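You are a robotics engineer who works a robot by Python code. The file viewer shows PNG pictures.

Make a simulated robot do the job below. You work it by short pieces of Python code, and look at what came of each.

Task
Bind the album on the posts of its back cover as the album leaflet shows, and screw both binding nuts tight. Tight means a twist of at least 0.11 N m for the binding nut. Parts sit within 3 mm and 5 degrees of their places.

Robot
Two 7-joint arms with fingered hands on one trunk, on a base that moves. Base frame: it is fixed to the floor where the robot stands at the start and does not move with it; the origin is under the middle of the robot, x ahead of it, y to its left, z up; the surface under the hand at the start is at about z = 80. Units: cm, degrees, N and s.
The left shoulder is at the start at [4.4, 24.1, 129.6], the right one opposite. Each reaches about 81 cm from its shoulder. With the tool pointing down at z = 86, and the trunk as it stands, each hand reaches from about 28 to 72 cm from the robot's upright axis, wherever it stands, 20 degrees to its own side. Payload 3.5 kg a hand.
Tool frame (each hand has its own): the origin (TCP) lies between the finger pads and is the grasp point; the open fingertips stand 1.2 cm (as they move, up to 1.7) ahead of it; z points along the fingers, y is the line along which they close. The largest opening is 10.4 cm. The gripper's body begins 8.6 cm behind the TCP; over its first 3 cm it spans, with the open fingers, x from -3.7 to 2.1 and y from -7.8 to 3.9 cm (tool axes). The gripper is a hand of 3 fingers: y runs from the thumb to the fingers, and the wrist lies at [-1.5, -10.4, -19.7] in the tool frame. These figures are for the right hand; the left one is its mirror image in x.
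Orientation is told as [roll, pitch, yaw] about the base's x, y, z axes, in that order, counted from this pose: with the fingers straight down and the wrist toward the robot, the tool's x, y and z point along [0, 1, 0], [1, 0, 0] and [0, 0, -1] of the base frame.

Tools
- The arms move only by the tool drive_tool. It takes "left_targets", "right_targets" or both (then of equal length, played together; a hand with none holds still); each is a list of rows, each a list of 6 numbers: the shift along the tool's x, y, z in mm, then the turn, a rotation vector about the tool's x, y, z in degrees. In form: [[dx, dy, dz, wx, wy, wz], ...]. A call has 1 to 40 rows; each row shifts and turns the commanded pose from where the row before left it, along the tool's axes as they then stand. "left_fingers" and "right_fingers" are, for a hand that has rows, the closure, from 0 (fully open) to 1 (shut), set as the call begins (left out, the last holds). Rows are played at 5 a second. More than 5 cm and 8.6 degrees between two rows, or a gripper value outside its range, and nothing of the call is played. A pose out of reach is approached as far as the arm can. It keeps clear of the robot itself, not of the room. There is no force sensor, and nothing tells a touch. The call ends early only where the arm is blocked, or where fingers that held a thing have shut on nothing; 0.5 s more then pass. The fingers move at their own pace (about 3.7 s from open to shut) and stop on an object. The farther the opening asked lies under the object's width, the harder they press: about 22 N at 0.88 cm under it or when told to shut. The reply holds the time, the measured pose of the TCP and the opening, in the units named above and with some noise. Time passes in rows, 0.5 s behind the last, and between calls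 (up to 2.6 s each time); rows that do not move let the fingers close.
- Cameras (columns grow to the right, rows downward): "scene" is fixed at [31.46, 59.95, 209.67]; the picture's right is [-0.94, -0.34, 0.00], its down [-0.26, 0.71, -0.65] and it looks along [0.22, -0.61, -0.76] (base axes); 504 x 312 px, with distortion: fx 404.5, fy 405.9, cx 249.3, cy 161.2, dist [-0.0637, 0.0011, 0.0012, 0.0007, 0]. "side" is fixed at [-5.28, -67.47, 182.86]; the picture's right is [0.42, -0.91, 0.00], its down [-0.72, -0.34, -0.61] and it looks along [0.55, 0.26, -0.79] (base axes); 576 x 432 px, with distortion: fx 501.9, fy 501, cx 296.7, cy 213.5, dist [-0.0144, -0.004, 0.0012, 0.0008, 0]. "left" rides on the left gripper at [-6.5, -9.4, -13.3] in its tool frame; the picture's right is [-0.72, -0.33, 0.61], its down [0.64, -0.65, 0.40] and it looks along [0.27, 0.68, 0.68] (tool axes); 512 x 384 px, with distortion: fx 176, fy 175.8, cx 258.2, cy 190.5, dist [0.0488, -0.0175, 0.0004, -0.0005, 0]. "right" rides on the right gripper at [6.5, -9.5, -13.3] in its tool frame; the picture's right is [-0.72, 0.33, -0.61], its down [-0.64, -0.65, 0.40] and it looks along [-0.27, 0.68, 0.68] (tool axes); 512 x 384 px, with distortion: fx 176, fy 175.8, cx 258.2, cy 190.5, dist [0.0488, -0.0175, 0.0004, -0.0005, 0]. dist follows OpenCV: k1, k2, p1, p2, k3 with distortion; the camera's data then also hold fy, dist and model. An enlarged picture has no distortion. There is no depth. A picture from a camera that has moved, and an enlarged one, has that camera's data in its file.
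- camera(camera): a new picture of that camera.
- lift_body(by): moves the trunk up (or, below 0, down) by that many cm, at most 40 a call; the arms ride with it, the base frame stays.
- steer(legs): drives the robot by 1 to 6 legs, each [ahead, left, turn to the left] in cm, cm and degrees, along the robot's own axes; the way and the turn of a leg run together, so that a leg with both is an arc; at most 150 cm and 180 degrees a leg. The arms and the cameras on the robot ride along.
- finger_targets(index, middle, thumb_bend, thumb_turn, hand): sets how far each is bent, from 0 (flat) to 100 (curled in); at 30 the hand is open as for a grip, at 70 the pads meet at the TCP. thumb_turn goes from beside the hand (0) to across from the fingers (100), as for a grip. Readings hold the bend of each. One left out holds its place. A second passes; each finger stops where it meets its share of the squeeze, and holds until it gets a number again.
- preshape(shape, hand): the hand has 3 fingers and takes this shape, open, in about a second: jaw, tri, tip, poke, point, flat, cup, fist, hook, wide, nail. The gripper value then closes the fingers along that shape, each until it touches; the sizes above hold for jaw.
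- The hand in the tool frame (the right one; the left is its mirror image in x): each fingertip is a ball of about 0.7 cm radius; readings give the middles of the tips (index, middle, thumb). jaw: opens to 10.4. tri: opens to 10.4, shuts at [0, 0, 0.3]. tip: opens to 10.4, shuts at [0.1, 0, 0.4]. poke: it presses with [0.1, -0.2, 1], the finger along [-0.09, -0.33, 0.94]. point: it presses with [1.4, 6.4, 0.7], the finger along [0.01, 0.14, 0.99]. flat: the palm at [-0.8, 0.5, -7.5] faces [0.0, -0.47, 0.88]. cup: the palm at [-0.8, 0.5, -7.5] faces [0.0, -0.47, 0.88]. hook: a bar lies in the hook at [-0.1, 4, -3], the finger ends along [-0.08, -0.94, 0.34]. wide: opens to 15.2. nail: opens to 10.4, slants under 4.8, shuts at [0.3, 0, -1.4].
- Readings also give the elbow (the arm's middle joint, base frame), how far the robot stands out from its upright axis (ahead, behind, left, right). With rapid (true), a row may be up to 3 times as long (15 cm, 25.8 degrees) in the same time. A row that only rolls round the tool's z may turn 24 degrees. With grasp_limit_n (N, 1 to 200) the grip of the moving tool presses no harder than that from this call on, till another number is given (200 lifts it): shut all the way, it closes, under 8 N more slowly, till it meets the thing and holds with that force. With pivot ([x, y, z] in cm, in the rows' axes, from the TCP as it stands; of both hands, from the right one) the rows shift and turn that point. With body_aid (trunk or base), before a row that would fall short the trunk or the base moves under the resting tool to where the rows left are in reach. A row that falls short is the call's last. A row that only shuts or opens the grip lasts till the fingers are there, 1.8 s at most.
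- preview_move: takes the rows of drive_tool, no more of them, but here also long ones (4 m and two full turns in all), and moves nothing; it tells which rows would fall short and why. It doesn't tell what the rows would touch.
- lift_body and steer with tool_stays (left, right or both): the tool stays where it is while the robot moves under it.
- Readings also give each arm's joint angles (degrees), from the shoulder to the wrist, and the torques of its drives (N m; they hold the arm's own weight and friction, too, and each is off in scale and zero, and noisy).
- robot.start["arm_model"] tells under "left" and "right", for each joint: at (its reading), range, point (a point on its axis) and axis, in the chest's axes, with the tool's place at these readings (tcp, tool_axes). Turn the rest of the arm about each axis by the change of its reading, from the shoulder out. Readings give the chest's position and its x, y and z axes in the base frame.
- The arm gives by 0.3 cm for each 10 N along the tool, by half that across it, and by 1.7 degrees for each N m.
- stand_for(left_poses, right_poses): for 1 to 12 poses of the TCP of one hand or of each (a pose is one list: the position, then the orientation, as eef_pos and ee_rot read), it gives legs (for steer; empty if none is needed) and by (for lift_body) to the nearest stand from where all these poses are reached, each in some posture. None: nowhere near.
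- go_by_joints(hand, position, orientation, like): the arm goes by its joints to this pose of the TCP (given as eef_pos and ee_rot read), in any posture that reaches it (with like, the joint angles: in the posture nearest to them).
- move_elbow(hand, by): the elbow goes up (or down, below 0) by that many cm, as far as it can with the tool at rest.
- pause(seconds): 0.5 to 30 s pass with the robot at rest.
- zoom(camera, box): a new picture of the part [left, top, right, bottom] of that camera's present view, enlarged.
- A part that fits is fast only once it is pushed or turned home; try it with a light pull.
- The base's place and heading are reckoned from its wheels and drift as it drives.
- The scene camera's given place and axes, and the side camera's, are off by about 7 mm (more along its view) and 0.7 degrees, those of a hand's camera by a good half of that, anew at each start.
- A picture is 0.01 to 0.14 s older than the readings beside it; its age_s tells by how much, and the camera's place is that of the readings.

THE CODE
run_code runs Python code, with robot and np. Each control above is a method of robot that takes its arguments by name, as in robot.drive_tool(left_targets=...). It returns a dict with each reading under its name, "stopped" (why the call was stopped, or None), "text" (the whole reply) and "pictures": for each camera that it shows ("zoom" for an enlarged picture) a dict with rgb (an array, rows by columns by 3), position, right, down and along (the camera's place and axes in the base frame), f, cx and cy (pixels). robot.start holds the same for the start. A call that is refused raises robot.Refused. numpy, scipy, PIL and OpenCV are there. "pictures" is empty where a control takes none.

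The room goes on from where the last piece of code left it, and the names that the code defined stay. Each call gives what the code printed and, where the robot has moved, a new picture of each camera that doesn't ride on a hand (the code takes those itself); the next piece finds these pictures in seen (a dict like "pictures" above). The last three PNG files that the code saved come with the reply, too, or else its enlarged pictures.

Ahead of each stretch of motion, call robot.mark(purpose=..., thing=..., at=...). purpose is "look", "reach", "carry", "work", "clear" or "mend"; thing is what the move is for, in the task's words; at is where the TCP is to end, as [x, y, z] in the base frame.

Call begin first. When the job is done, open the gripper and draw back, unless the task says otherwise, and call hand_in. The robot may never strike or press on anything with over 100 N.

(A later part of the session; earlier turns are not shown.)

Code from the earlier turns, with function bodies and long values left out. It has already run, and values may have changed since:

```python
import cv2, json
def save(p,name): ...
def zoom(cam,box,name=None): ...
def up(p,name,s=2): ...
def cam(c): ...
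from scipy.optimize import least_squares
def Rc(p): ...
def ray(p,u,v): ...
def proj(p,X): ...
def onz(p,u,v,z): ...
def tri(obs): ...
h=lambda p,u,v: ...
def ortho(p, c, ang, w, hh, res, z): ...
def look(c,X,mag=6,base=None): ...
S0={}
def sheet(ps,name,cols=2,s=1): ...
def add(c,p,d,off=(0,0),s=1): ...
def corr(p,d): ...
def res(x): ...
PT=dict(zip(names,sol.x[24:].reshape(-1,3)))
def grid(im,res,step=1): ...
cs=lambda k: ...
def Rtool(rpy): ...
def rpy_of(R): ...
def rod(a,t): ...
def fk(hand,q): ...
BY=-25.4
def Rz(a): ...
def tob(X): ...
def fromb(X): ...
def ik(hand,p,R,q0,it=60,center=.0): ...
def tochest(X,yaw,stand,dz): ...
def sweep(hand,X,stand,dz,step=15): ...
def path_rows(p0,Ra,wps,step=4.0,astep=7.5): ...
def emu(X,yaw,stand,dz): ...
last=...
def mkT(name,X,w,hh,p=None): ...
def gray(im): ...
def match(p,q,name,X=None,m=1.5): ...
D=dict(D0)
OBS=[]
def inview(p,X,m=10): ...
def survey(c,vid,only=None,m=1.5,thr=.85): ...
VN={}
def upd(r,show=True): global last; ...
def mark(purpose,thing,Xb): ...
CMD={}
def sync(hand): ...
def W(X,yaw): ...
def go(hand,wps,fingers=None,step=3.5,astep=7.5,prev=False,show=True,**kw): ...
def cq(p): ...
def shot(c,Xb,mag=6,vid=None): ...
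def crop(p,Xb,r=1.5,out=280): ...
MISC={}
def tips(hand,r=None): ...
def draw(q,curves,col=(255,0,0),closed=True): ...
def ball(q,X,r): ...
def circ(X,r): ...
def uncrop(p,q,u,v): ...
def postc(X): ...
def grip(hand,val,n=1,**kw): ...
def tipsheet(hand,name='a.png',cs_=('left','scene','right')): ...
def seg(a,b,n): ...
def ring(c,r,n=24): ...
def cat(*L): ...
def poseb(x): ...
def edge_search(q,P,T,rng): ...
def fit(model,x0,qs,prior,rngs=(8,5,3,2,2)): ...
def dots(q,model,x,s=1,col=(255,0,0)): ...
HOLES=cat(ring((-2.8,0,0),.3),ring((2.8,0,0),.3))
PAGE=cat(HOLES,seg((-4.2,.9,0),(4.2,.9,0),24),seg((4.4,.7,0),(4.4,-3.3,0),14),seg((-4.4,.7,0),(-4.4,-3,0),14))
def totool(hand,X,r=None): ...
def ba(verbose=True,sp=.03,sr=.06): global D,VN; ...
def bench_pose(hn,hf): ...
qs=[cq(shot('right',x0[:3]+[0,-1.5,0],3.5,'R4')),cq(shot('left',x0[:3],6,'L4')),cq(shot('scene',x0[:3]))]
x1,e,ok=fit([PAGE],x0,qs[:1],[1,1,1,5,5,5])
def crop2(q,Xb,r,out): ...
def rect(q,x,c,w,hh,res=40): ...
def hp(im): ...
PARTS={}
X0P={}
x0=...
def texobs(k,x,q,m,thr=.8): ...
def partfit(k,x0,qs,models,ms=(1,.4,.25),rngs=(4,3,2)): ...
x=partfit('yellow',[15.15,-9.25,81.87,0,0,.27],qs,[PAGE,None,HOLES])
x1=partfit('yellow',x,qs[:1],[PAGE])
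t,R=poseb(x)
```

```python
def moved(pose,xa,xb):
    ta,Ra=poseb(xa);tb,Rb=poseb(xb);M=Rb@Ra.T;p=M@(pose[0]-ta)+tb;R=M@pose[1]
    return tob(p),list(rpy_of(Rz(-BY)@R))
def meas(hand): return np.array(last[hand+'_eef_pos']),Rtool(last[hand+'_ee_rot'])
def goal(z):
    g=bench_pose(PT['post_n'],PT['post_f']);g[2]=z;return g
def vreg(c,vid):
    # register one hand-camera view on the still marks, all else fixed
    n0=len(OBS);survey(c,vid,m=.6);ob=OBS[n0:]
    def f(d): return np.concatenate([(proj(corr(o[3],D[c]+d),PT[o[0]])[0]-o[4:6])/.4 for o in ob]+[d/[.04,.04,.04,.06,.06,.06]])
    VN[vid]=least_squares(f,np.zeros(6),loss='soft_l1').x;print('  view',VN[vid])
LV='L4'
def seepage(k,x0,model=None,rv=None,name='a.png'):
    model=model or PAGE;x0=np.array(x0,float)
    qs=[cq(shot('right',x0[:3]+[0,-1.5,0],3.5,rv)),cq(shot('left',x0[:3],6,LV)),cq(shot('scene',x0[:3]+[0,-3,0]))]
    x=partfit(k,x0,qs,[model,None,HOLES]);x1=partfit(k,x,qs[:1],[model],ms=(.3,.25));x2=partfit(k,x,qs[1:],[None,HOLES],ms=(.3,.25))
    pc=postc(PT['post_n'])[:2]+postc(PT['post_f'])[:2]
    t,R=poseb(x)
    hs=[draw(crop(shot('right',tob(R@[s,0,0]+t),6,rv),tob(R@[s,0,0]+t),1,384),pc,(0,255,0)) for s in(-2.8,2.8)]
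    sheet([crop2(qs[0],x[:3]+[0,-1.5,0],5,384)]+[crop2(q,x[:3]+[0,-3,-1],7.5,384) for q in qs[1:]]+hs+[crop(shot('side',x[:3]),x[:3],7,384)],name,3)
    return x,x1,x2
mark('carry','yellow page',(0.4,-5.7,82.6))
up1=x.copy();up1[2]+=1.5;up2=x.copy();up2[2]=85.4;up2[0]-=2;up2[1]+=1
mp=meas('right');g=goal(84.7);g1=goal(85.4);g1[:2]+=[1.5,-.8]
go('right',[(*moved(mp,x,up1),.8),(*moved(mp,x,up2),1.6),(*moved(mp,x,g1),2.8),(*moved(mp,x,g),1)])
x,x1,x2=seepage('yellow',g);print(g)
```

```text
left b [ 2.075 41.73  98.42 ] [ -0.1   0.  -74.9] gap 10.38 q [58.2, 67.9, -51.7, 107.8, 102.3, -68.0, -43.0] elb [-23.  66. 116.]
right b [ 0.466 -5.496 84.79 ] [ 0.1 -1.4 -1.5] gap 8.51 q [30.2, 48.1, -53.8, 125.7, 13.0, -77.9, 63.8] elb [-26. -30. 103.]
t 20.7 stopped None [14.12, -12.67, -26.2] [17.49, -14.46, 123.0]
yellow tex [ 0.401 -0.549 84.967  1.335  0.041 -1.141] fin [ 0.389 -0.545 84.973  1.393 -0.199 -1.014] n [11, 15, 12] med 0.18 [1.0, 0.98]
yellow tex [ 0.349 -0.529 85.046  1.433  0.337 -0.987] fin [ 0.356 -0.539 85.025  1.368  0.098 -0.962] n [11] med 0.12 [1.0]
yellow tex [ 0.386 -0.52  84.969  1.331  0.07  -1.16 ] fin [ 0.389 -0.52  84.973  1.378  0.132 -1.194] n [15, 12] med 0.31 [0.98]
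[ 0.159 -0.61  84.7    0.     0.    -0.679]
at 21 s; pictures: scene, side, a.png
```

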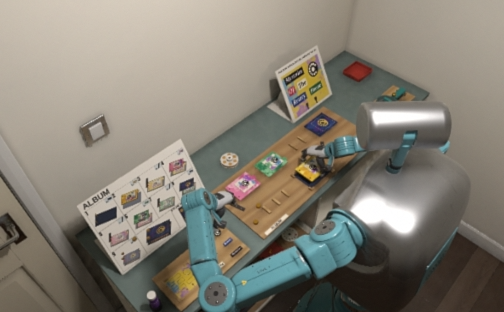

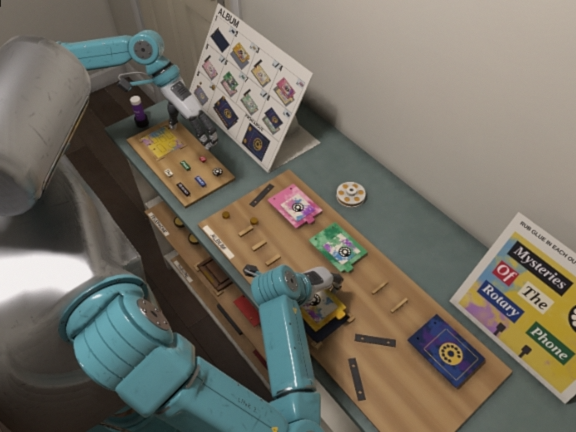

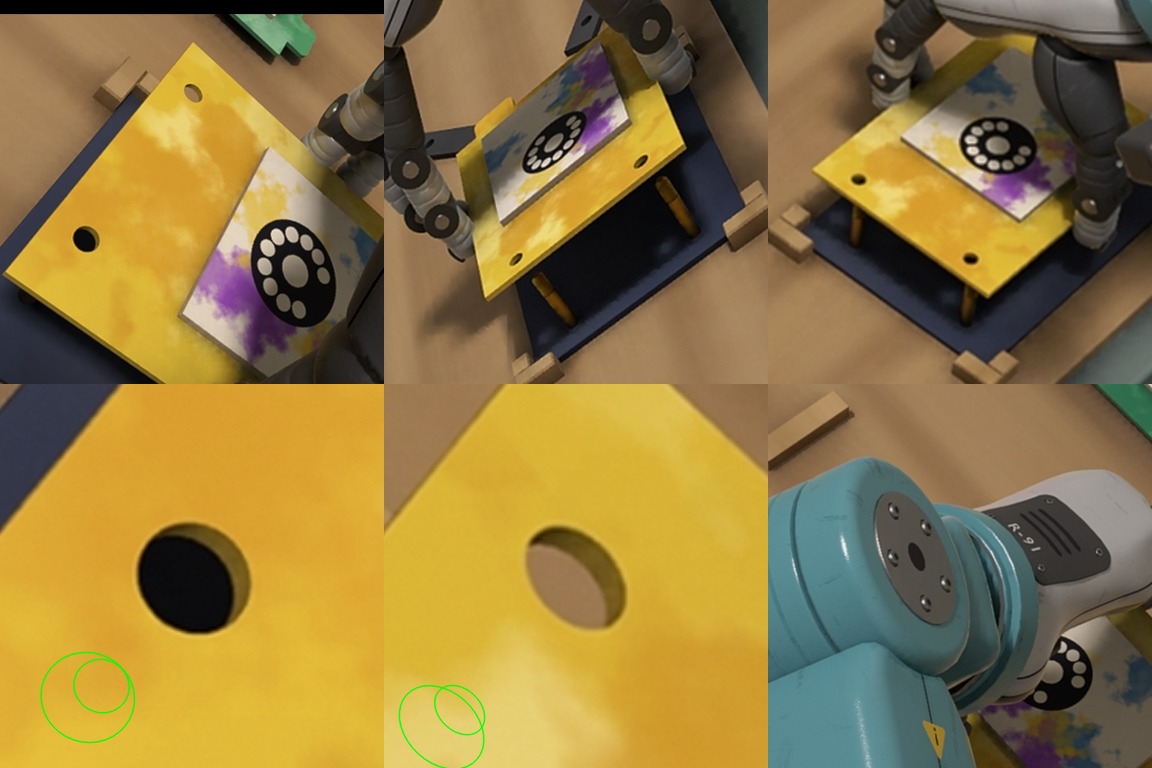

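```python
def best(x,x1,x2): return np.r_[x2[:3],x[3:]]
xb=best(x,x1,x2);g=goal(84.12)
go('right',[(*moved(CMD['right'],xb,g),.5)])
x,x1,x2=seepage('yellow',g);print(g)
```

```text
left b [ 2.075 41.73  98.42 ] [ -0.1   0.  -74.9] gap 10.38 q [58.2, 67.9, -51.7, 107.8, 102.3, -68.0, -43.0] elb [-23.  66. 116.]
right b [ 0.353 -5.771 84.   ] [-1.1 -1.4 -1.7] gap 8.51 q [29.6, 47.7, -54.5, 125.0, 11.4, -77.9, 63.7] elb [-26. -30. 103.]
t 21.4 stopped None [14.12, -12.67, -26.2] [17.49, -14.47, 123.0]
yellow tex [ 0.187 -0.828 84.057  0.07   0.039 -1.007] fin [ 0.168 -0.819 84.064  0.081 -0.293 -0.877] n [11, 15, 12] med 0.22 [0.98, 1.0]
yellow tex [ 0.115 -0.802 84.156  0.345  0.351 -0.936] fin [ 0.115 -0.807 84.143  0.258  0.129 -0.902] n [11] med 0.1 [0.98]
yellow tex [ 0.181 -0.728 84.129  0.247  0.16  -1.04 ] fin [ 0.183 -0.729 84.132  0.283  0.205 -1.059] n [15, 12] med 0.23 [0.98]
[ 0.159 -0.61  84.12   0.     0.    -0.679]
at 21 s; pictures: scene, side, a.png
```

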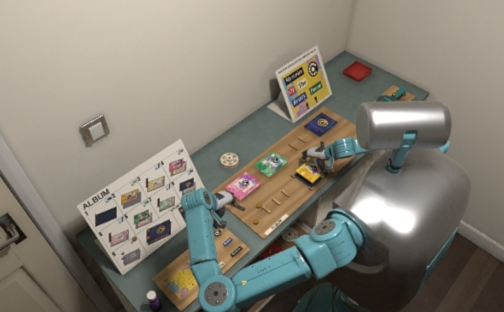

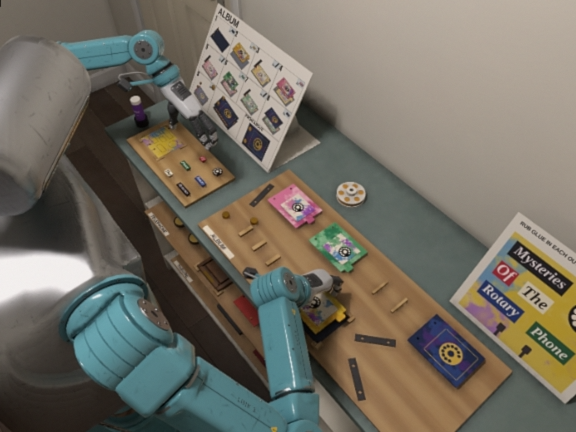

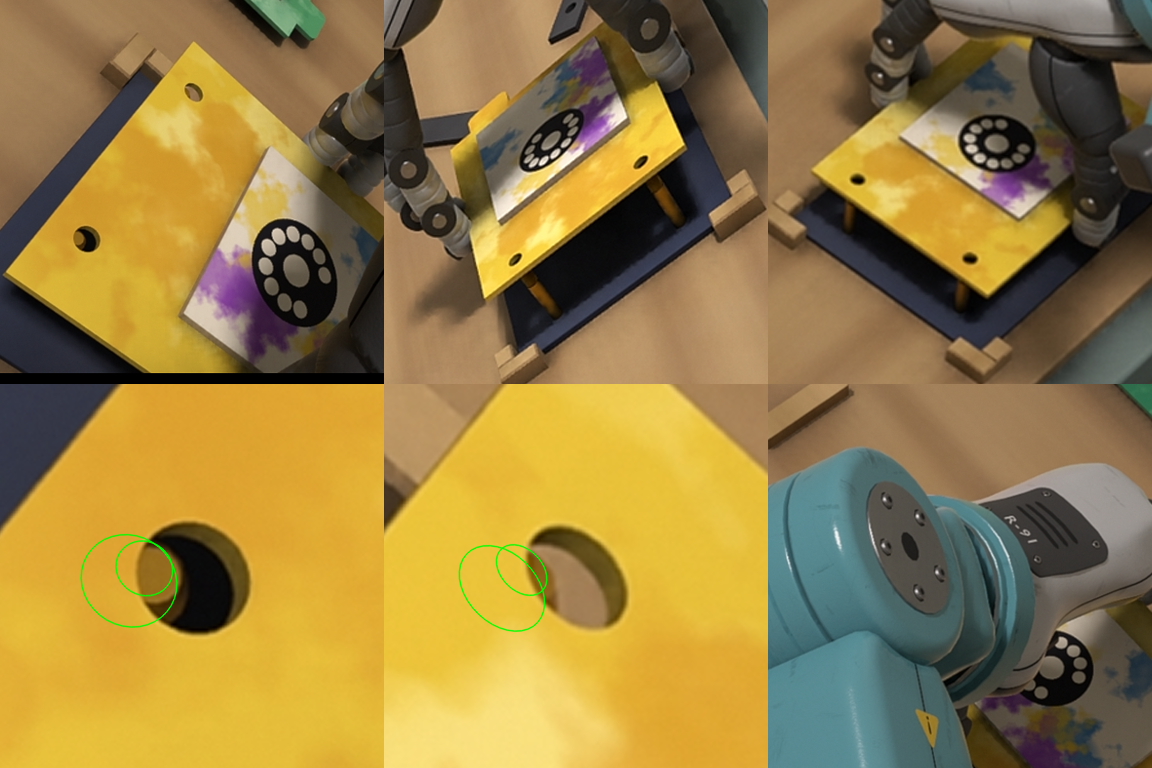

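```python
xb=best(x,x1,x2);c=CMD['right'];g=goal(83.7)
go('right',[(*moved(c,xb,goal(84.08)),.5),(*moved(c,xb,g),.2)])
x,x1,x2=seepage('yellow',g);print(g,last['right_joint torques'])
```

```text
left b [ 2.084 41.734 98.42 ] [ -0.1   0.  -74.9] gap 10.38 q [58.2, 67.9, -51.7, 107.8, 102.3, -68.0, -43.0] elb [-23.  66. 116.]
right b [ 0.304 -5.783 83.79 ] [-1.4 -1.  -1. ] gap 8.51 q [29.6, 47.5, -54.9, 124.5, 11.4, -77.7, 63.2] elb [-26. -30. 103.]
t 22.4 stopped None [14.12, -12.67, -26.2] [17.5, -14.47, 123.0]
yellow tex [ 0.095 -0.742 83.811  1.119  0.22  -0.769] fin [ 0.07  -0.716 83.834  1.357 -0.379 -0.597] n [11, 15, 12] med 0.23 [0.99, 1.0]
yellow tex [-0.039 -0.69  84.015  1.109  0.831 -0.563] fin [-0.032 -0.698 83.995  1.026  0.593 -0.564] n [11] med 0.09 [0.99]
yellow tex [ 0.061 -0.668 83.819  0.97   0.49  -0.66 ] fin [ 0.063 -0.67  83.822  1.012  0.508 -0.683] n [15, 12] med 0.19 [1.0]
[ 0.159 -0.61  83.7    0.     0.    -0.679] [7.83, 3.0, 3.77, 3.35, -0.48, 0.33, 0.05]
at 22 s; pictures: scene, side, a.png
```

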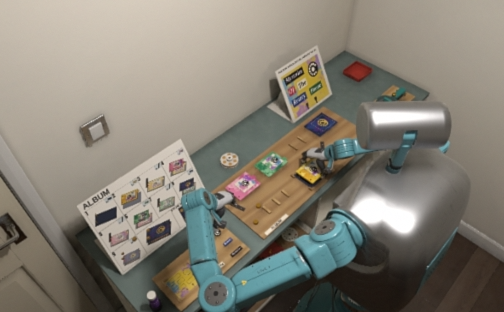

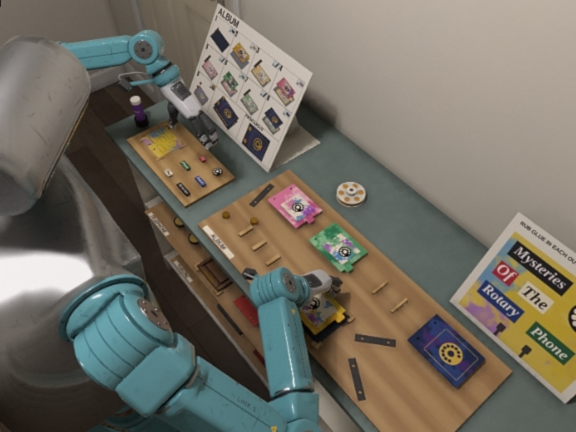

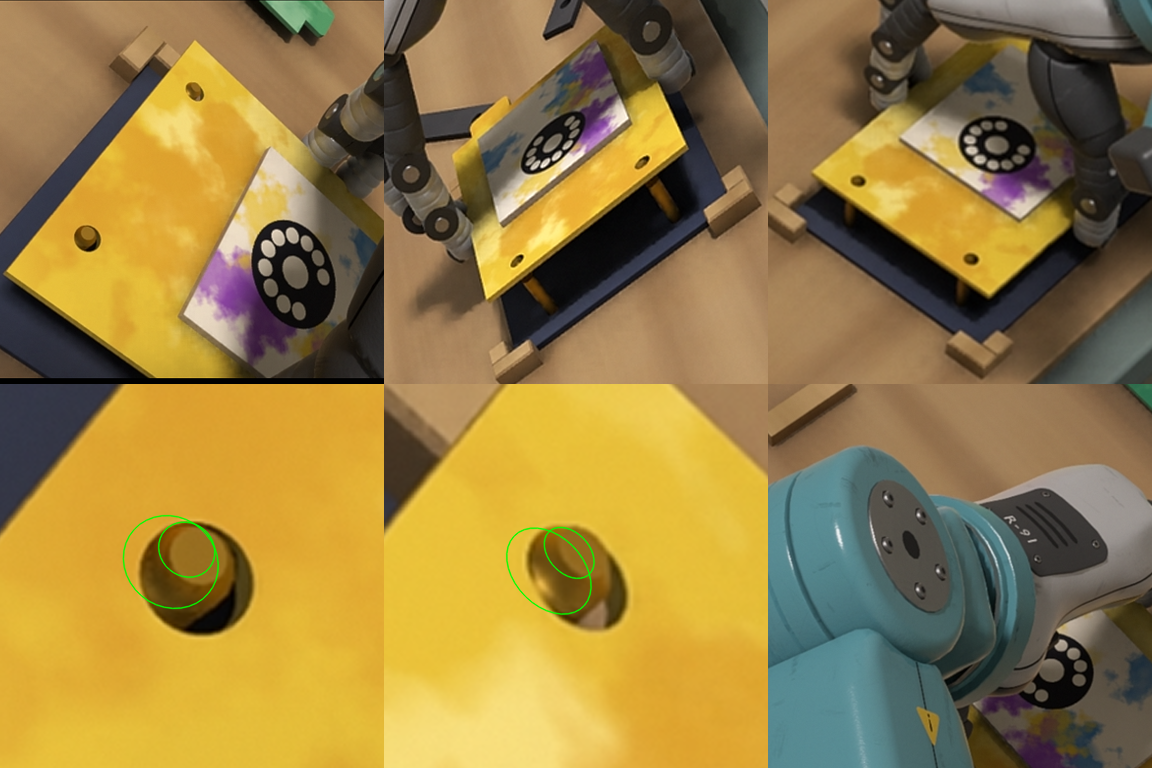

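```python
def shift(hand,d,dy=0):
    p,R=CMD[hand];return tob(p)+d,list(rpy_of(Rz(dy-BY)@R))
go('right',[(*shift('right',[.09,.07,-.05]),.5),(*shift('right',[.09,.07,-1.25]),.25)])
g=goal(82.5)
x,x1,x2=seepage('yellow',g);print(g,last['right_joint torques'],tob(CMD['right'][0]))
```

```text
left b [ 2.084 41.734 98.42 ] [ -0.1   0.  -74.9] gap 10.38 q [58.2, 67.9, -51.7, 107.8, 102.3, -68.0, -43.0] elb [-23.  66. 116.]
right b [ 0.285 -5.626 82.34 ] [-1.4 -1.  -1. ] gap 8.51 q [28.6, 46.6, -55.5, 122.3, 9.7, -75.9, 63.4] elb [-26. -30. 102.]
t 23.9 stopped None [14.12, -12.67, -26.2] [17.5, -14.47, 123.0]
yellow tex [ 0.119 -0.575 82.362 -0.077  0.626 -0.449] fin [ 0.112 -0.565 82.366 -0.081  0.302 -0.352] n [11, 13, 10] med 0.15 [0.95, 1.0]
yellow tex [ 0.08  -0.574 82.418  0.209  0.732  0.028] fin [ 0.078 -0.56  82.422 -0.073  0.632 -0.249] n [11] med 0.1 [0.95]
yellow tex [ 0.094 -0.535 82.354 -0.143  0.73  -0.489] fin [ 0.099 -0.538 82.36  -0.063  0.743 -0.536] n [13, 10] med 0.12 [1.0]
[ 0.159 -0.61  82.5    0.     0.    -0.679] [7.85, 3.21, 3.74, 3.71, -0.5, 0.42, 0.04] [ 0.287 -5.594 82.333]
at 24 s; pictures: scene, side, a.png
```

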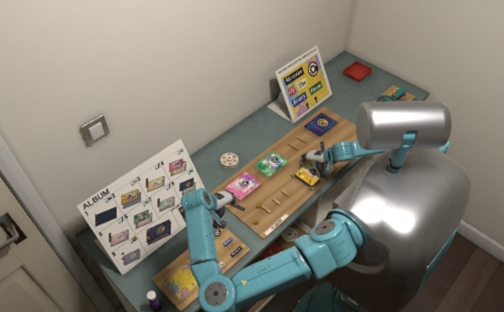

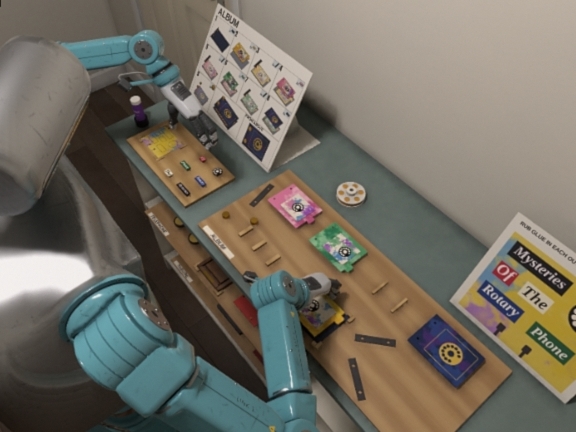

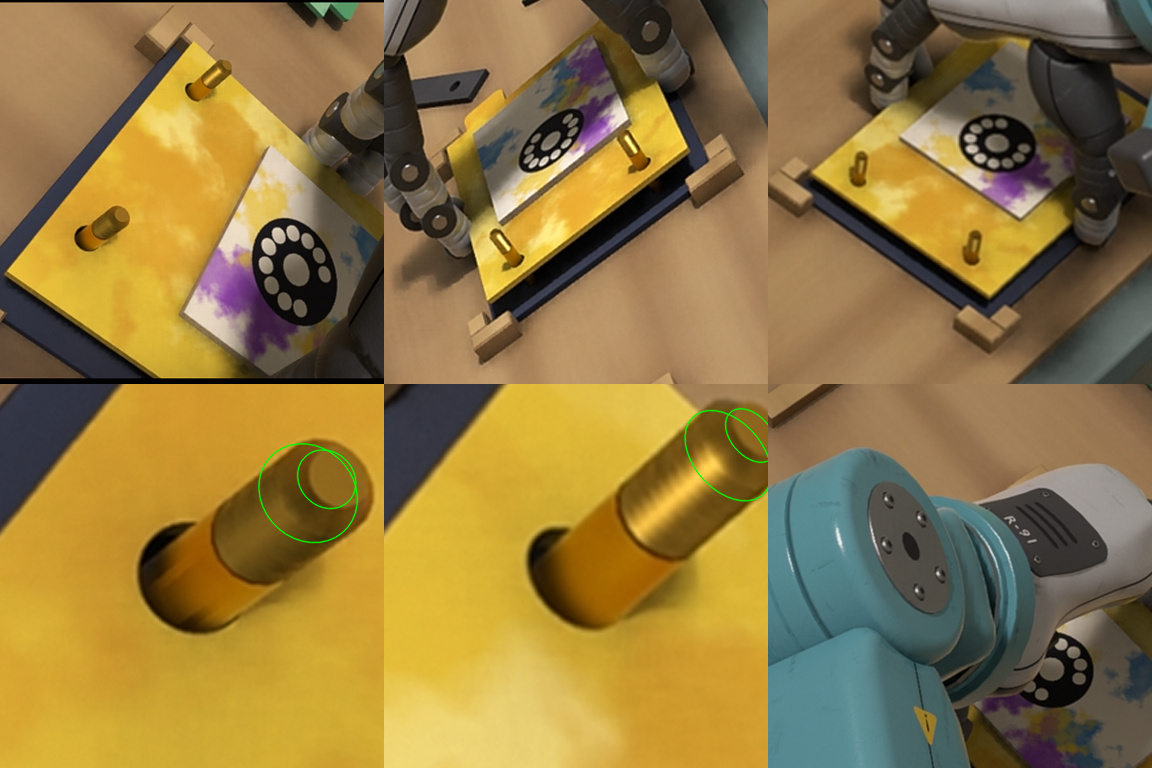

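```python
mark('clear','yellow page',(1.5,-9,88))
go('right',[(*shift('right',[0,0,-.1]),.035)],fingers=0,show=False)
go('right',[(*shift('right',[0,0,2.5]),1.3),((1.5,-9,88),8)])
PARTS_Z={}
def seeflat(k,z,extra=()):
    g=goal(z);qs=[cq(shot('left',g[:3]+[0,-3,0],6,LV)),cq(shot('scene',g[:3]+[0,-3,0])),cq(shot('side',g[:3]+[0,-3,0]))]
    x=partfit(k,g,qs,[None,None,None]);return x,qs
x,qs=seeflat('yellow',81.4)
STRIP=cat(HOLES,seg((-4.2,.8,0),(4.2,.8,0),24),seg((-4.2,-.8,0),(4.2,-.8,0),24),seg((4.4,-.6,0),(4.4,.6,0),6),seg((-4.4,-.6,0),(-4.4,.6,0),6))
sheet([crop2(q,x[:3]+[0,-4,0],8,500) for q in qs[:2]],'a.png')
ims=[]
for k,X,a in(('s2',(5.5,-19.9,81.17),-49.8),('s3',(-3.3,-23.3,81.17),59.8),('s1',(11.7,28,81.17),14.4)):
    for p in MISC[k]+[S0['side',k]]: ims.append(grid(rect(cq(p),[*X,0,0,a],[0,0,0],4,11,40),40))
sheet(ims,'b.png',6)
```

```text
left b [ 2.08  41.743 98.41 ] [ -0.1   0.  -74.9] gap 10.38 q [58.2, 67.9, -51.7, 107.8, 102.3, -68.0, -43.0] elb [-23.  66. 116.]
right b [ 1.758 -8.845 88.25 ] [-0.2  0.1  7.7] gap 9.73 q [34.3, 56.9, -49.3, 126.2, 28.8, -70.2, 51.5] elb [-26. -33. 108.]
t 27.5 stopped None [14.12, -12.66, -26.2] [17.5, -14.46, 123.0]
yellow tex [ 0.071 -0.624 81.403 -0.069  0.26  -0.093] fin [ 0.072 -0.625 81.401 -0.087  0.241 -0.113] n [13, 12, 0] med 0.06 []
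at 28 s; pictures: scene, side, a.png, b.png
```

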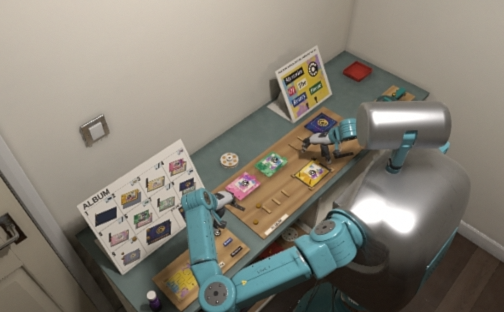

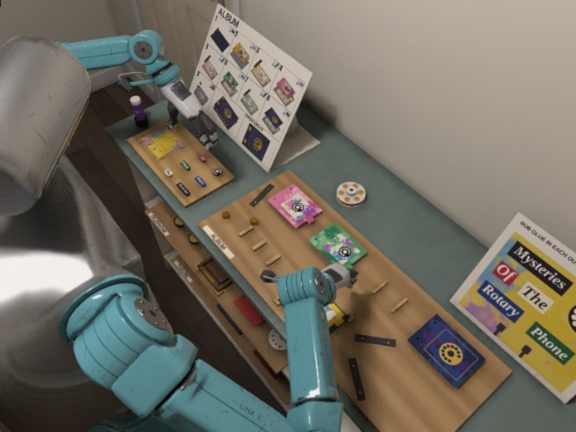

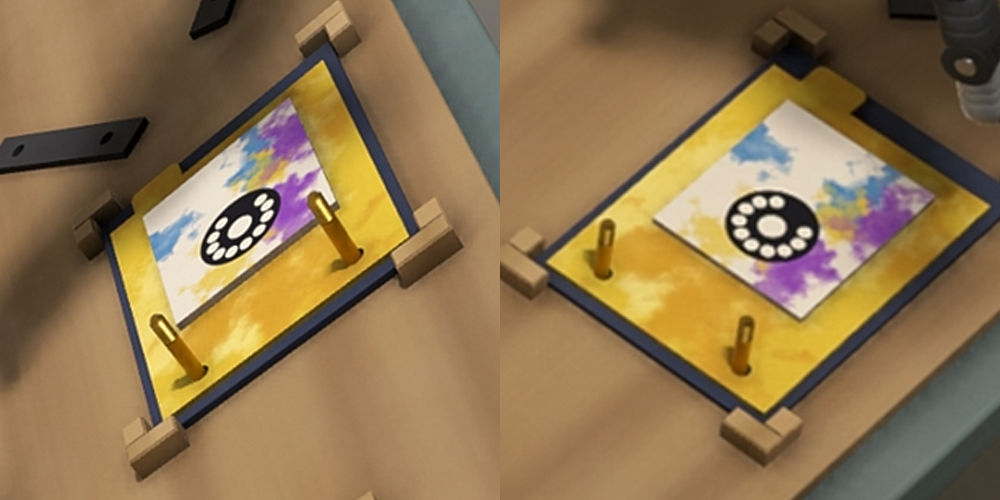

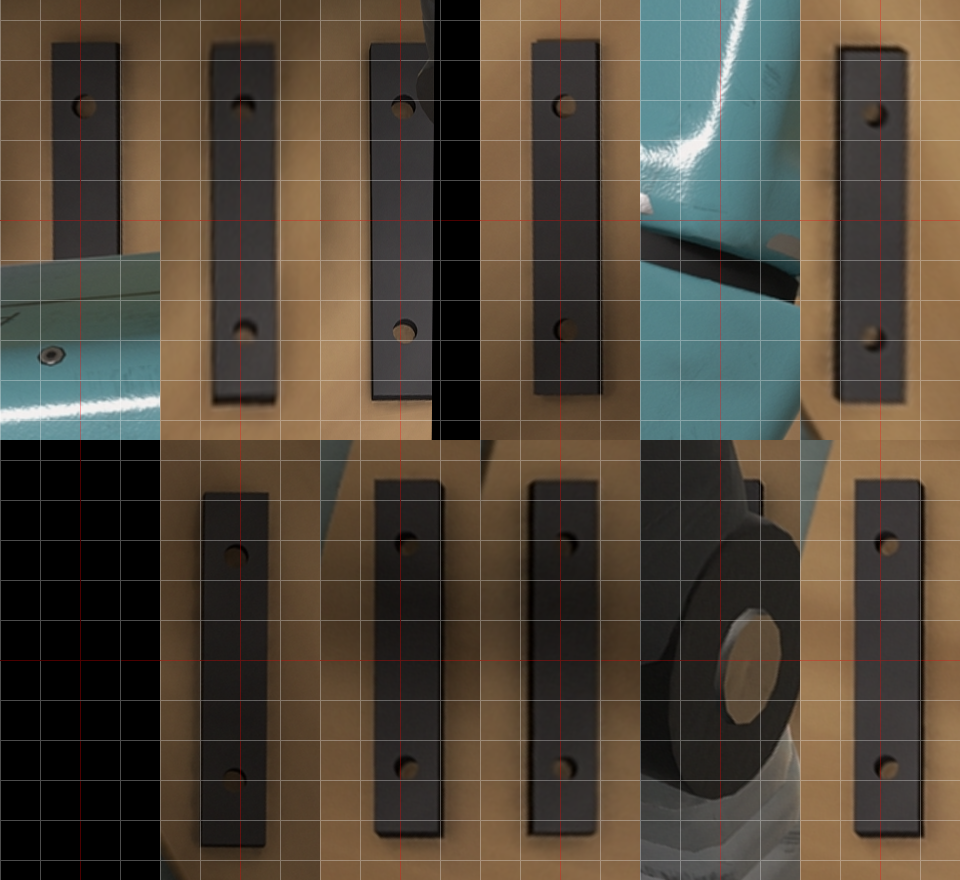

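```python
def stripmodel(q,x,th=.29,skip=0):
    t,R=poseb(x);c=(q['position']-t)@R;L=[]
    for a,b,n,k in(((-4.2,.8),(4.2,.8),(0,1),30),((-4.2,-.8),(4.2,-.8),(0,-1),30),((4.4,-.55),(4.4,.55),(1,0),10),((-4.4,-.55),(-4.4,.55),(-1,0),10)):
        z=-th if (c[:2]-a)@n>0 else 0;P,T=seg((*a,z),(*b,z),k);m=np.abs(P[:,0])>=skip;L.append((P[m],T[m]))
    for s in(-2.8,2.8):
        d=c[:2]-[s,0];sh=np.linalg.norm(d)/c[2]*th;d/=np.linalg.norm(d)
        if sh>.45:continue
        P,T=ring((s,0,0),.3);k=(P[:,:2]-[s,0])@d;m=np.abs(k)>sh/2+.04;P[k<0,2]=-th;L.append((P[m],T[m]))
    return cat(*L)
XS={}
for k,X,a,ix in(('s2',(5.45,-20,81.17),-49.6,(1,2)),('s3',(-3.45,-23.4,81.17),59.4,(1,)),('s1',(11.85,27.9,81.17),14.4,(1,))):
    x0=np.array([*X,0,0,a]);qs=[cq(MISC[k][i]) for i in ix]+[cq(S0['side',k]),cq(shot('left',X,6,LV))]
    XS[k],e,ok=fit([stripmodel(q,x0) for q in qs],x0,qs,[1,1,1,.1,.1,5],(5,3,2,2));print(k,XS[k],e,ok)
mark('reach','spacer strip',(*XS['s2'][:2],80.5))
r=upd(robot.preshape(shape='nail',hand='right'));print(r['right_fingertips'],r['right_bend'])
go('right',[((*XS['s2'][:2],84.5),XS['s2'][5]+90)],fingers=.72,step=1.2,astep=3,grasp_limit_n=200)
print(last['right_fingertips'],last['right_bend'],tob(tips('right')))
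tipsheet('right');sheet([cam('right'),shot('right',tob(tips('right')[0])-[0,0,1],2.5)],'b.png')
```

```text
s2 [  5.451 -19.991  81.175  -0.004  -0.019 -49.402] 0.10654173343304746 [np.float64(0.97), np.float64(0.74), np.float64(0.91), np.float64(1.0)]
s3 [ -3.514 -23.4    81.183   0.005   0.005  59.353] 0.11394824075805472 [np.float64(0.97), np.float64(1.0), np.float64(0.98)]
s1 [11.858 27.898 81.171 -0.004  0.01  14.291] 0.10627900248300497 [np.float64(1.0), np.float64(1.0), np.float64(1.0)]
left b [ 2.084 41.734 98.42 ] [ -0.1   0.  -74.9] gap 10.38 q [58.2, 67.9, -51.7, 107.8, 102.3, -68.0, -43.0] elb [-23.  66. 116.]
right b [ 1.779 -8.89  88.21 ] [-0.2  0.   7.6] gap 9.67 q [34.3, 56.9, -49.2, 126.1, 28.8, -70.2, 51.6] elb [-26. -33. 108.]
t 31.1 stopped None [14.12, -12.67, -26.2] [17.5, -14.47, 123.0]
[[0.12, 5.67, 0.25], [-0.86, -0.35, -4.03], [0.02, -5.94, 0.07]] [31.0, 89.0, 33.0, 97.0]
left b [ 2.075 41.73  98.43 ] [ -0.1   0.  -74.9] gap 10.38 q [58.3, 68.0, -51.7, 107.8, 102.4, -68.1, -43.0] elb [-23.  66. 116.]
right b [  5.398 -20.102  84.35 ] [ 0.1 -0.2 40.5] gap 2.88 q [42.2, 67.2, -55.3, 94.7, 86.1, -40.6, -26.7] elb [-27. -36. 112.]
t 33.8 stopped None [14.12, -12.67, -26.2] [17.51, -14.47, 122.94]
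[[0.19, 2.07, -1.41], [-0.9, -0.44, -4.72], [0.24, -2.32, -1.45]] [71.0, 93.0, 50.0, 100.0] [[  6.847 -18.618  85.768]
 [  5.641 -21.089  89.067]
 [  3.476 -21.431  85.792]]
at 34 s; pictures: scene, side, a.png, b.png
```

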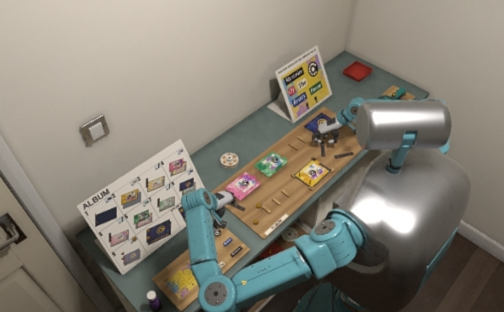

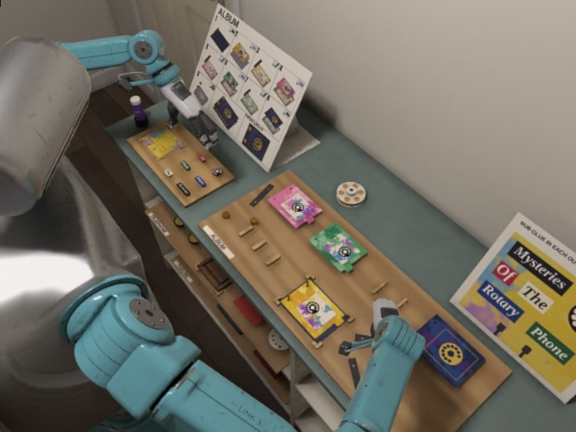

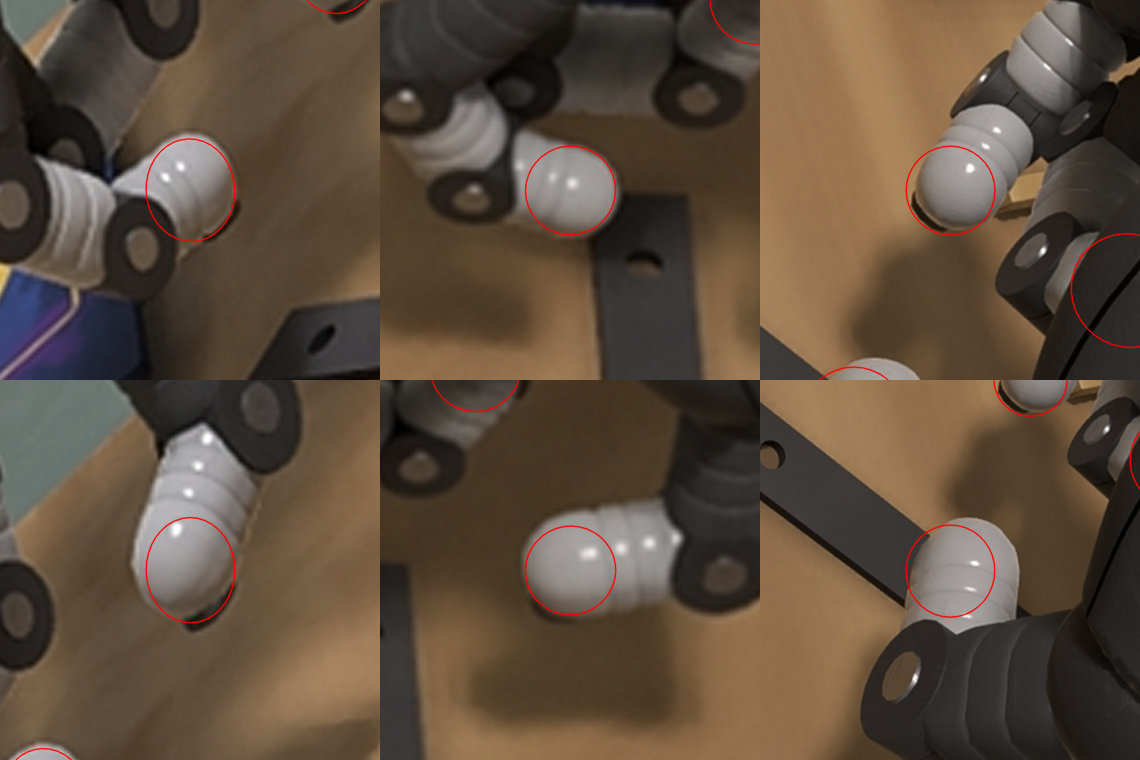

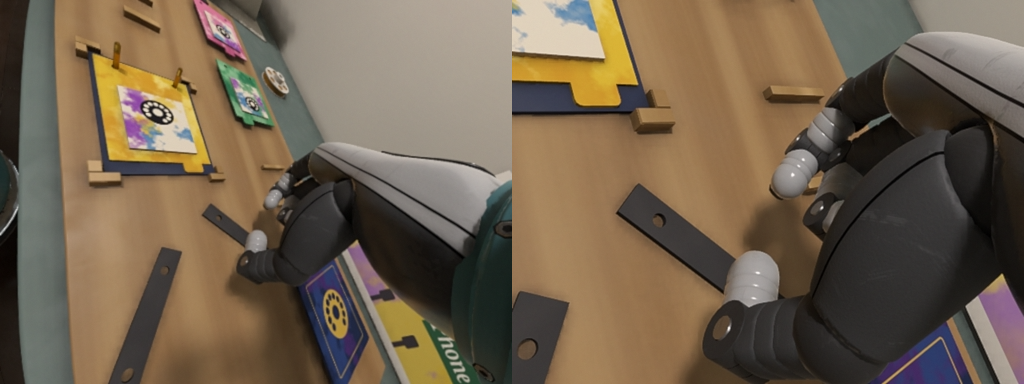

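```python
survey('right','R5',m=.7);ba()
def refit(k):
    x0=XS[k];qs=[cq(MISC[k][1]),cq(S0['side',k])]+([cq(MISC[k][2])] if k=='s2' else [])
    XS[k],e,ok=fit([stripmodel(q,x0) for q in qs],x0,qs,[1,1,1,.1,.1,5],(5,3,2,2));print(k,XS[k],e)
refit('s2')
def tcp_for(Xb,yaw,off): return np.array(Xb)-Rtool([0,0,yaw])@np.array(off)
yw=XS['s2'][5]+90;T=tcp_for([*XS['s2'][:2],80.35],yw,[.25,-.1,0])
go('right',[(T+[0,0,1],yw,1.2),(T,yw,.35)])
print(T,last['right_fingertips'],tob(tips('right')),last['right_joint torques'])
tipsheet('right')
```

```text
right R5 [('pink_D', 0.98), ('green_D', 0.98), ('cover_D', 0.93), ('cover_a', 0.87), ('cover_b', 1.0), ('cover_c', 0.97), ('pink_hf', 0.99), ('green_hn', 0.96), ('green_hf', 0.95)]
side [-1.079  0.461 -0.646  0.27   0.905  0.202] sd [0.129 0.113 0.11  0.052 0.058 0.052]
scene [-1.432 -0.09  -0.662  0.909  0.494  0.82 ] sd [0.187 0.193 0.177 0.068 0.065 0.061]
left [-0.07  -0.296  0.049  0.23  -0.241 -0.662] sd [0.044 0.051 0.062 0.051 0.046 0.052]
right [-0.118  0.109  0.417  0.458 -0.12  -0.006] sd [0.053 0.048 0.054 0.054 0.045 0.048]
drift [-0.051 -0.205  0.92 ] rms px 0.13483689765578702 pt sd [0.047 0.04  0.052]
view noise max [0.079 0.062 0.074 0.072 0.107 0.094] last R5 [-0.074 -0.     0.055  0.036 -0.06   0.069]
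[]
posts [-2.496 -0.63  83.852] [ 3.11  -0.68  83.856] label [-5.448 23.036 80.884]
s2 [  5.655 -20.015  81.173  -0.012  -0.035 -49.243] 0.12444339074841129
left b [ 2.084 41.734 98.42 ] [ -0.1   0.  -74.9] gap 10.38 q [58.3, 68.0, -51.7, 107.8, 102.4, -68.1, -43.0] elb [-23.  66. 116.]
right b [  5.939 -20.1    80.36 ] [ 0.1 -0.1 40.4] gap 2.88 q [39.8, 62.4, -55.9, 87.6, 86.6, -37.6, -32.0] elb [-26. -35. 110.]
t 35.7 stopped None [14.12, -12.67, -26.2] [17.51, -14.48, 122.94]
[  5.894 -20.139  80.35 ] [[0.19, 2.07, -1.41], [-0.9, -0.44, -4.72], [0.24, -2.32, -1.45]] [[  7.392 -18.617  81.774]
 [  6.187 -21.082  85.078]
 [  4.017 -21.424  81.806]] [9.13, 7.65, 5.37, 2.26, 0.37, 0.57, 0.02]
at 36 s; pictures: scene, side, a.png
```

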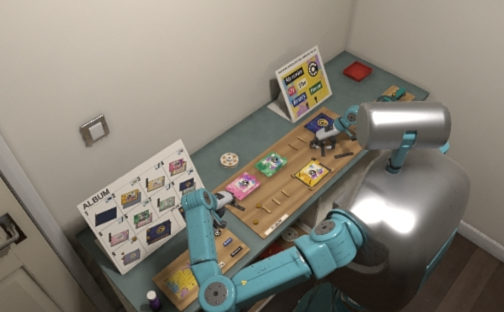

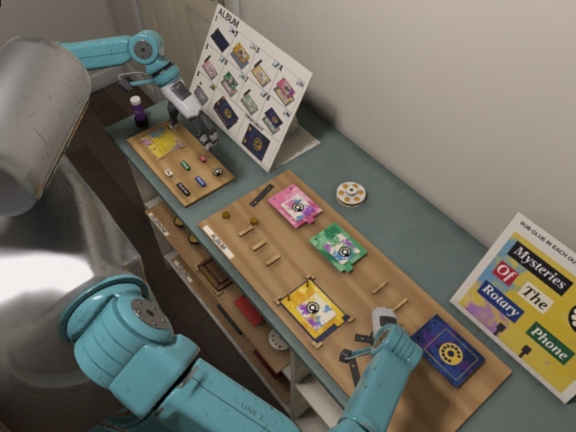

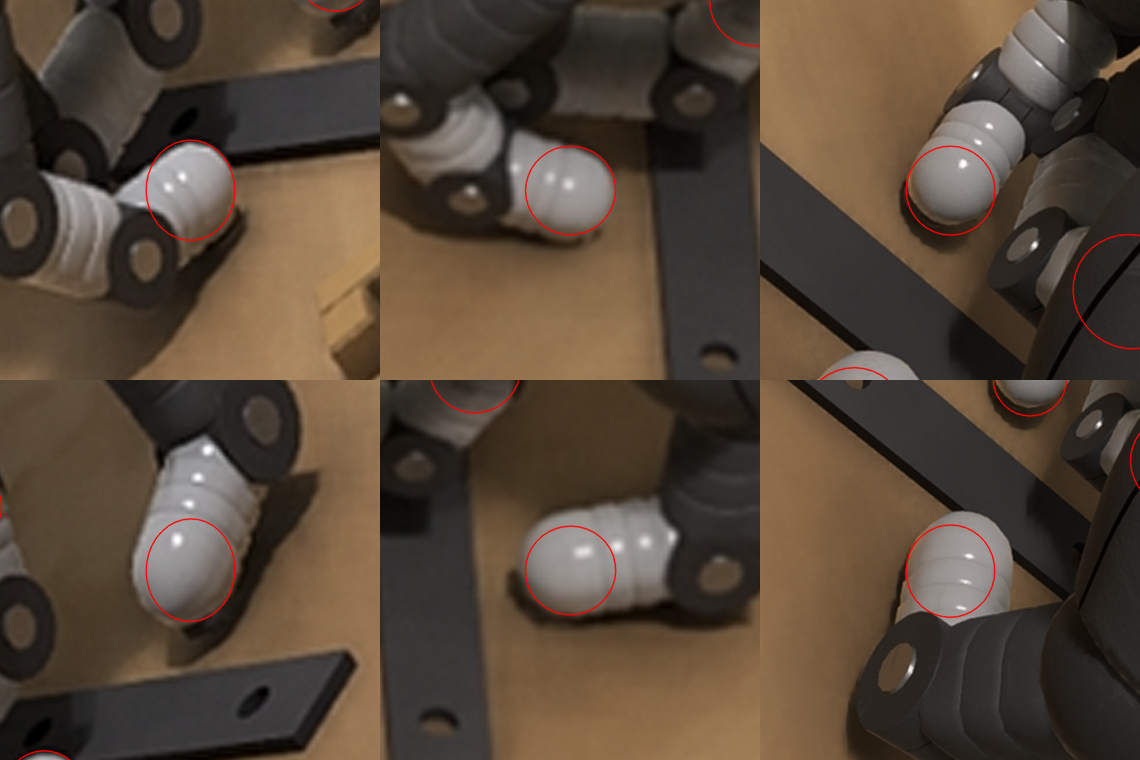

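```python
go('right',[(T-[0,0,.15],yw,.35)])
print(last['right_fingertips'],tob(tips('right')),last['right_joint torques'])
grip('right',1,grasp_limit_n=5)
print(tob(tips('right')),last['right_joint torques'])
tipsheet('right')
```

```text
left b [ 2.084 41.734 98.42 ] [ -0.1   0.  -74.9] gap 10.38 q [58.3, 68.0, -51.7, 107.8, 102.4, -68.1, -43.0] elb [-23.  66. 116.]
right b [  5.993 -20.119  80.15 ] [ 0.1 -0.2 40.4] gap 2.88 q [39.6, 62.2, -55.9, 87.3, 86.7, -37.4, -32.3] elb [-26. -35. 110.]
t 36.1 stopped None [14.12, -12.67, -26.2] [17.51, -14.48, 122.94]
[[0.19, 2.07, -1.41], [-0.9, -0.44, -4.72], [0.24, -2.32, -1.45]] [[  7.444 -18.637  81.568]
 [  6.234 -21.106  84.867]
 [  4.068 -21.445  81.592]] [9.14, 6.9, 4.86, 1.82, 0.36, 0.46, 0.02]
left b [ 2.071 41.739 98.42 ] [ -0.1   0.  -74.9] gap 10.38 q [58.3, 68.0, -51.7, 107.8, 102.4, -68.1, -43.0] elb [-23.  66. 116.]
right b [  5.935 -20.113  80.28 ] [ 0.1 -0.2 40.4] gap 0.91 q [39.7, 62.3, -55.9, 87.4, 86.7, -37.5, -32.2] elb [-26. -35. 110.]
t 37.8 stopped None [14.12, -12.67, -26.2] [17.5, -14.46, 122.95]
[[0.34, 1.15, -1.27], [-0.8, -0.45, -5.18], [0.26, -1.51, -1.39]] [74.0, 96.0, 50.0, 100.0]
[[  6.588 -19.113  81.555]
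 [  6.103 -21.032  85.457]
 [  4.614 -20.899  81.665]] [9.03, 6.85, 4.15, 2.13, 0.21, 0.28, 0.08]
at 38 s; pictures: scene, side, a.png
```

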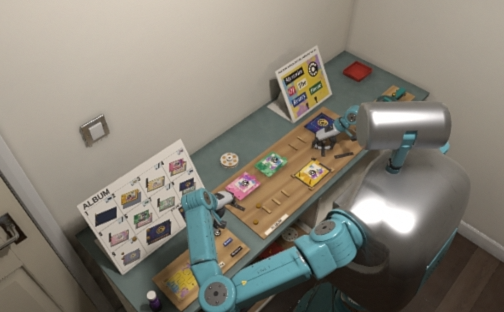

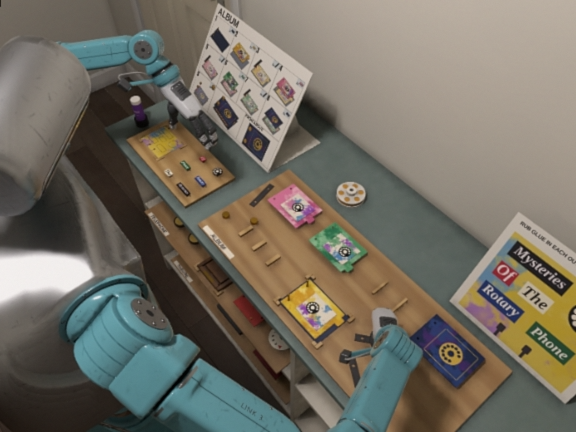

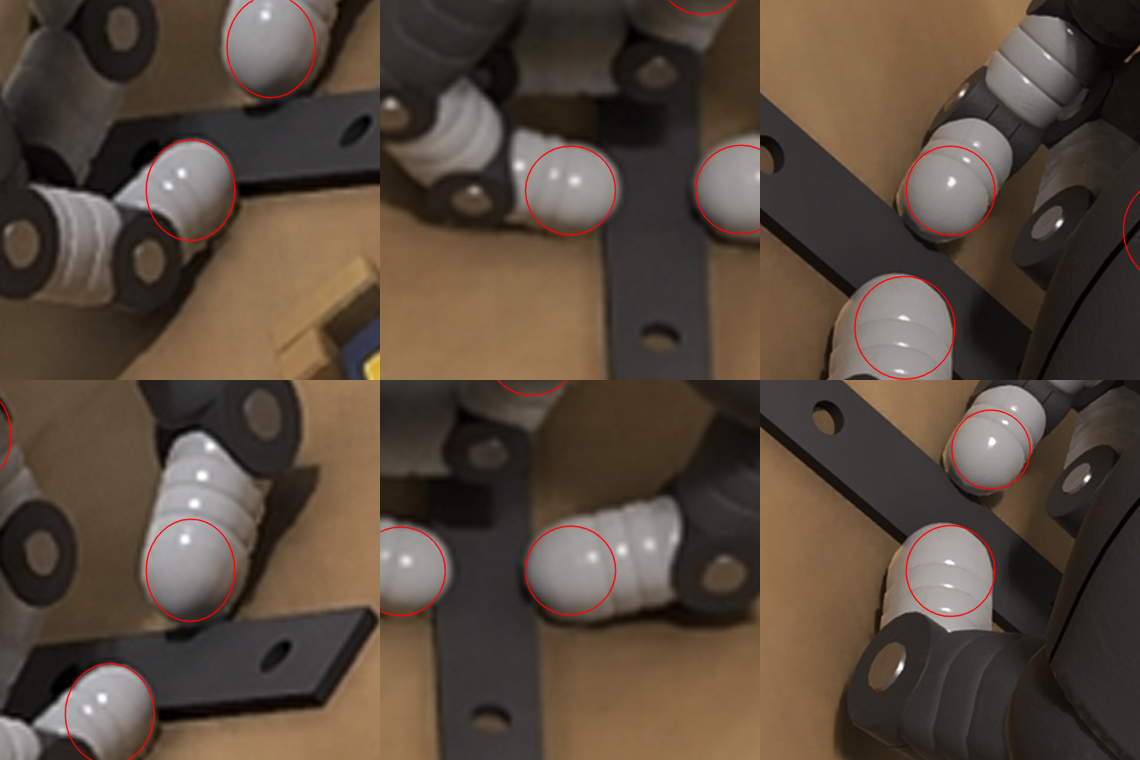

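```python
def seestrip(x0,hand='right',name='a.png',rngs=(12,8,5,3,2,2),pr=(1,1,1,6,6,6),other=None,ov=None):
    x0=np.array(x0,float);oc='left' if hand=='right' else 'right'
    qs=[cq(shot(hand,x0[:3],3.5)),cq(shot(oc,x0[:3],6,LV if oc=='left' else ov)),cq(shot('scene',x0[:3]))]
    if other:qs.append(cq(shot('side',x0[:3])))
    x,e,ok=fit([stripmodel(q,x0,skip=.9) for q in qs],x0,qs,pr,rngs)
    ms=[stripmodel(q,x,skip=.9) for q in qs];x,e,ok=fit(ms,x,qs,pr,(4,3,2));print('all',x,round(e,2),[float(o) for o in ok])
    x2,e,ok=fit(ms[1:],x,qs[1:],(1,1,1,1,6,6),(3,2,2));print('far',x2,round(e,2))
    sheet([dots(qs[0],ms[0],x)]+[dots(crop2(q,x[:3]-[0,0,.5],6,512),m,x2) for q,m in zip(qs[1:],ms[1:])]+([] if other else [crop(shot('side',x[:3]),x[:3],7,512)]),name)
    return x,x2
mark('carry','spacer strip',(0.5,-.5,81))
go('right',[(*shift('right',[0,0,4]),.8)])
print(last['right_fingertips'])
x,x2=seestrip(XS['s2']+[0,0,4,0,0,0])
```

```text
left b [ 2.084 41.734 98.42 ] [ -0.1   0.  -74.9] gap 10.38 q [58.3, 68.0, -51.7, 107.8, 102.4, -68.1, -43.0] elb [-23.  66. 116.]
right b [  5.81  -20.106  84.34 ] [ 0.  -0.1 40.4] gap 0.86 q [41.8, 66.2, -54.3, 93.5, 85.7, -41.2, -27.2] elb [-27. -36. 112.]
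t 39.2 stopped None [14.12, -12.67, -26.2] [17.51, -14.48, 122.94]
[[0.34, 1.15, -1.27], [-0.89, -0.25, -5.7], [0.16, -1.49, -1.41]]
all [  5.489 -20.055  85.232   0.799  -2.11  -47.739] 0.21 [0.72, 0.88, 0.89]
far [  5.486 -20.014  85.252   0.524  -1.961 -47.94 ] 0.1
at 39 s; pictures: scene, side, a.png
```

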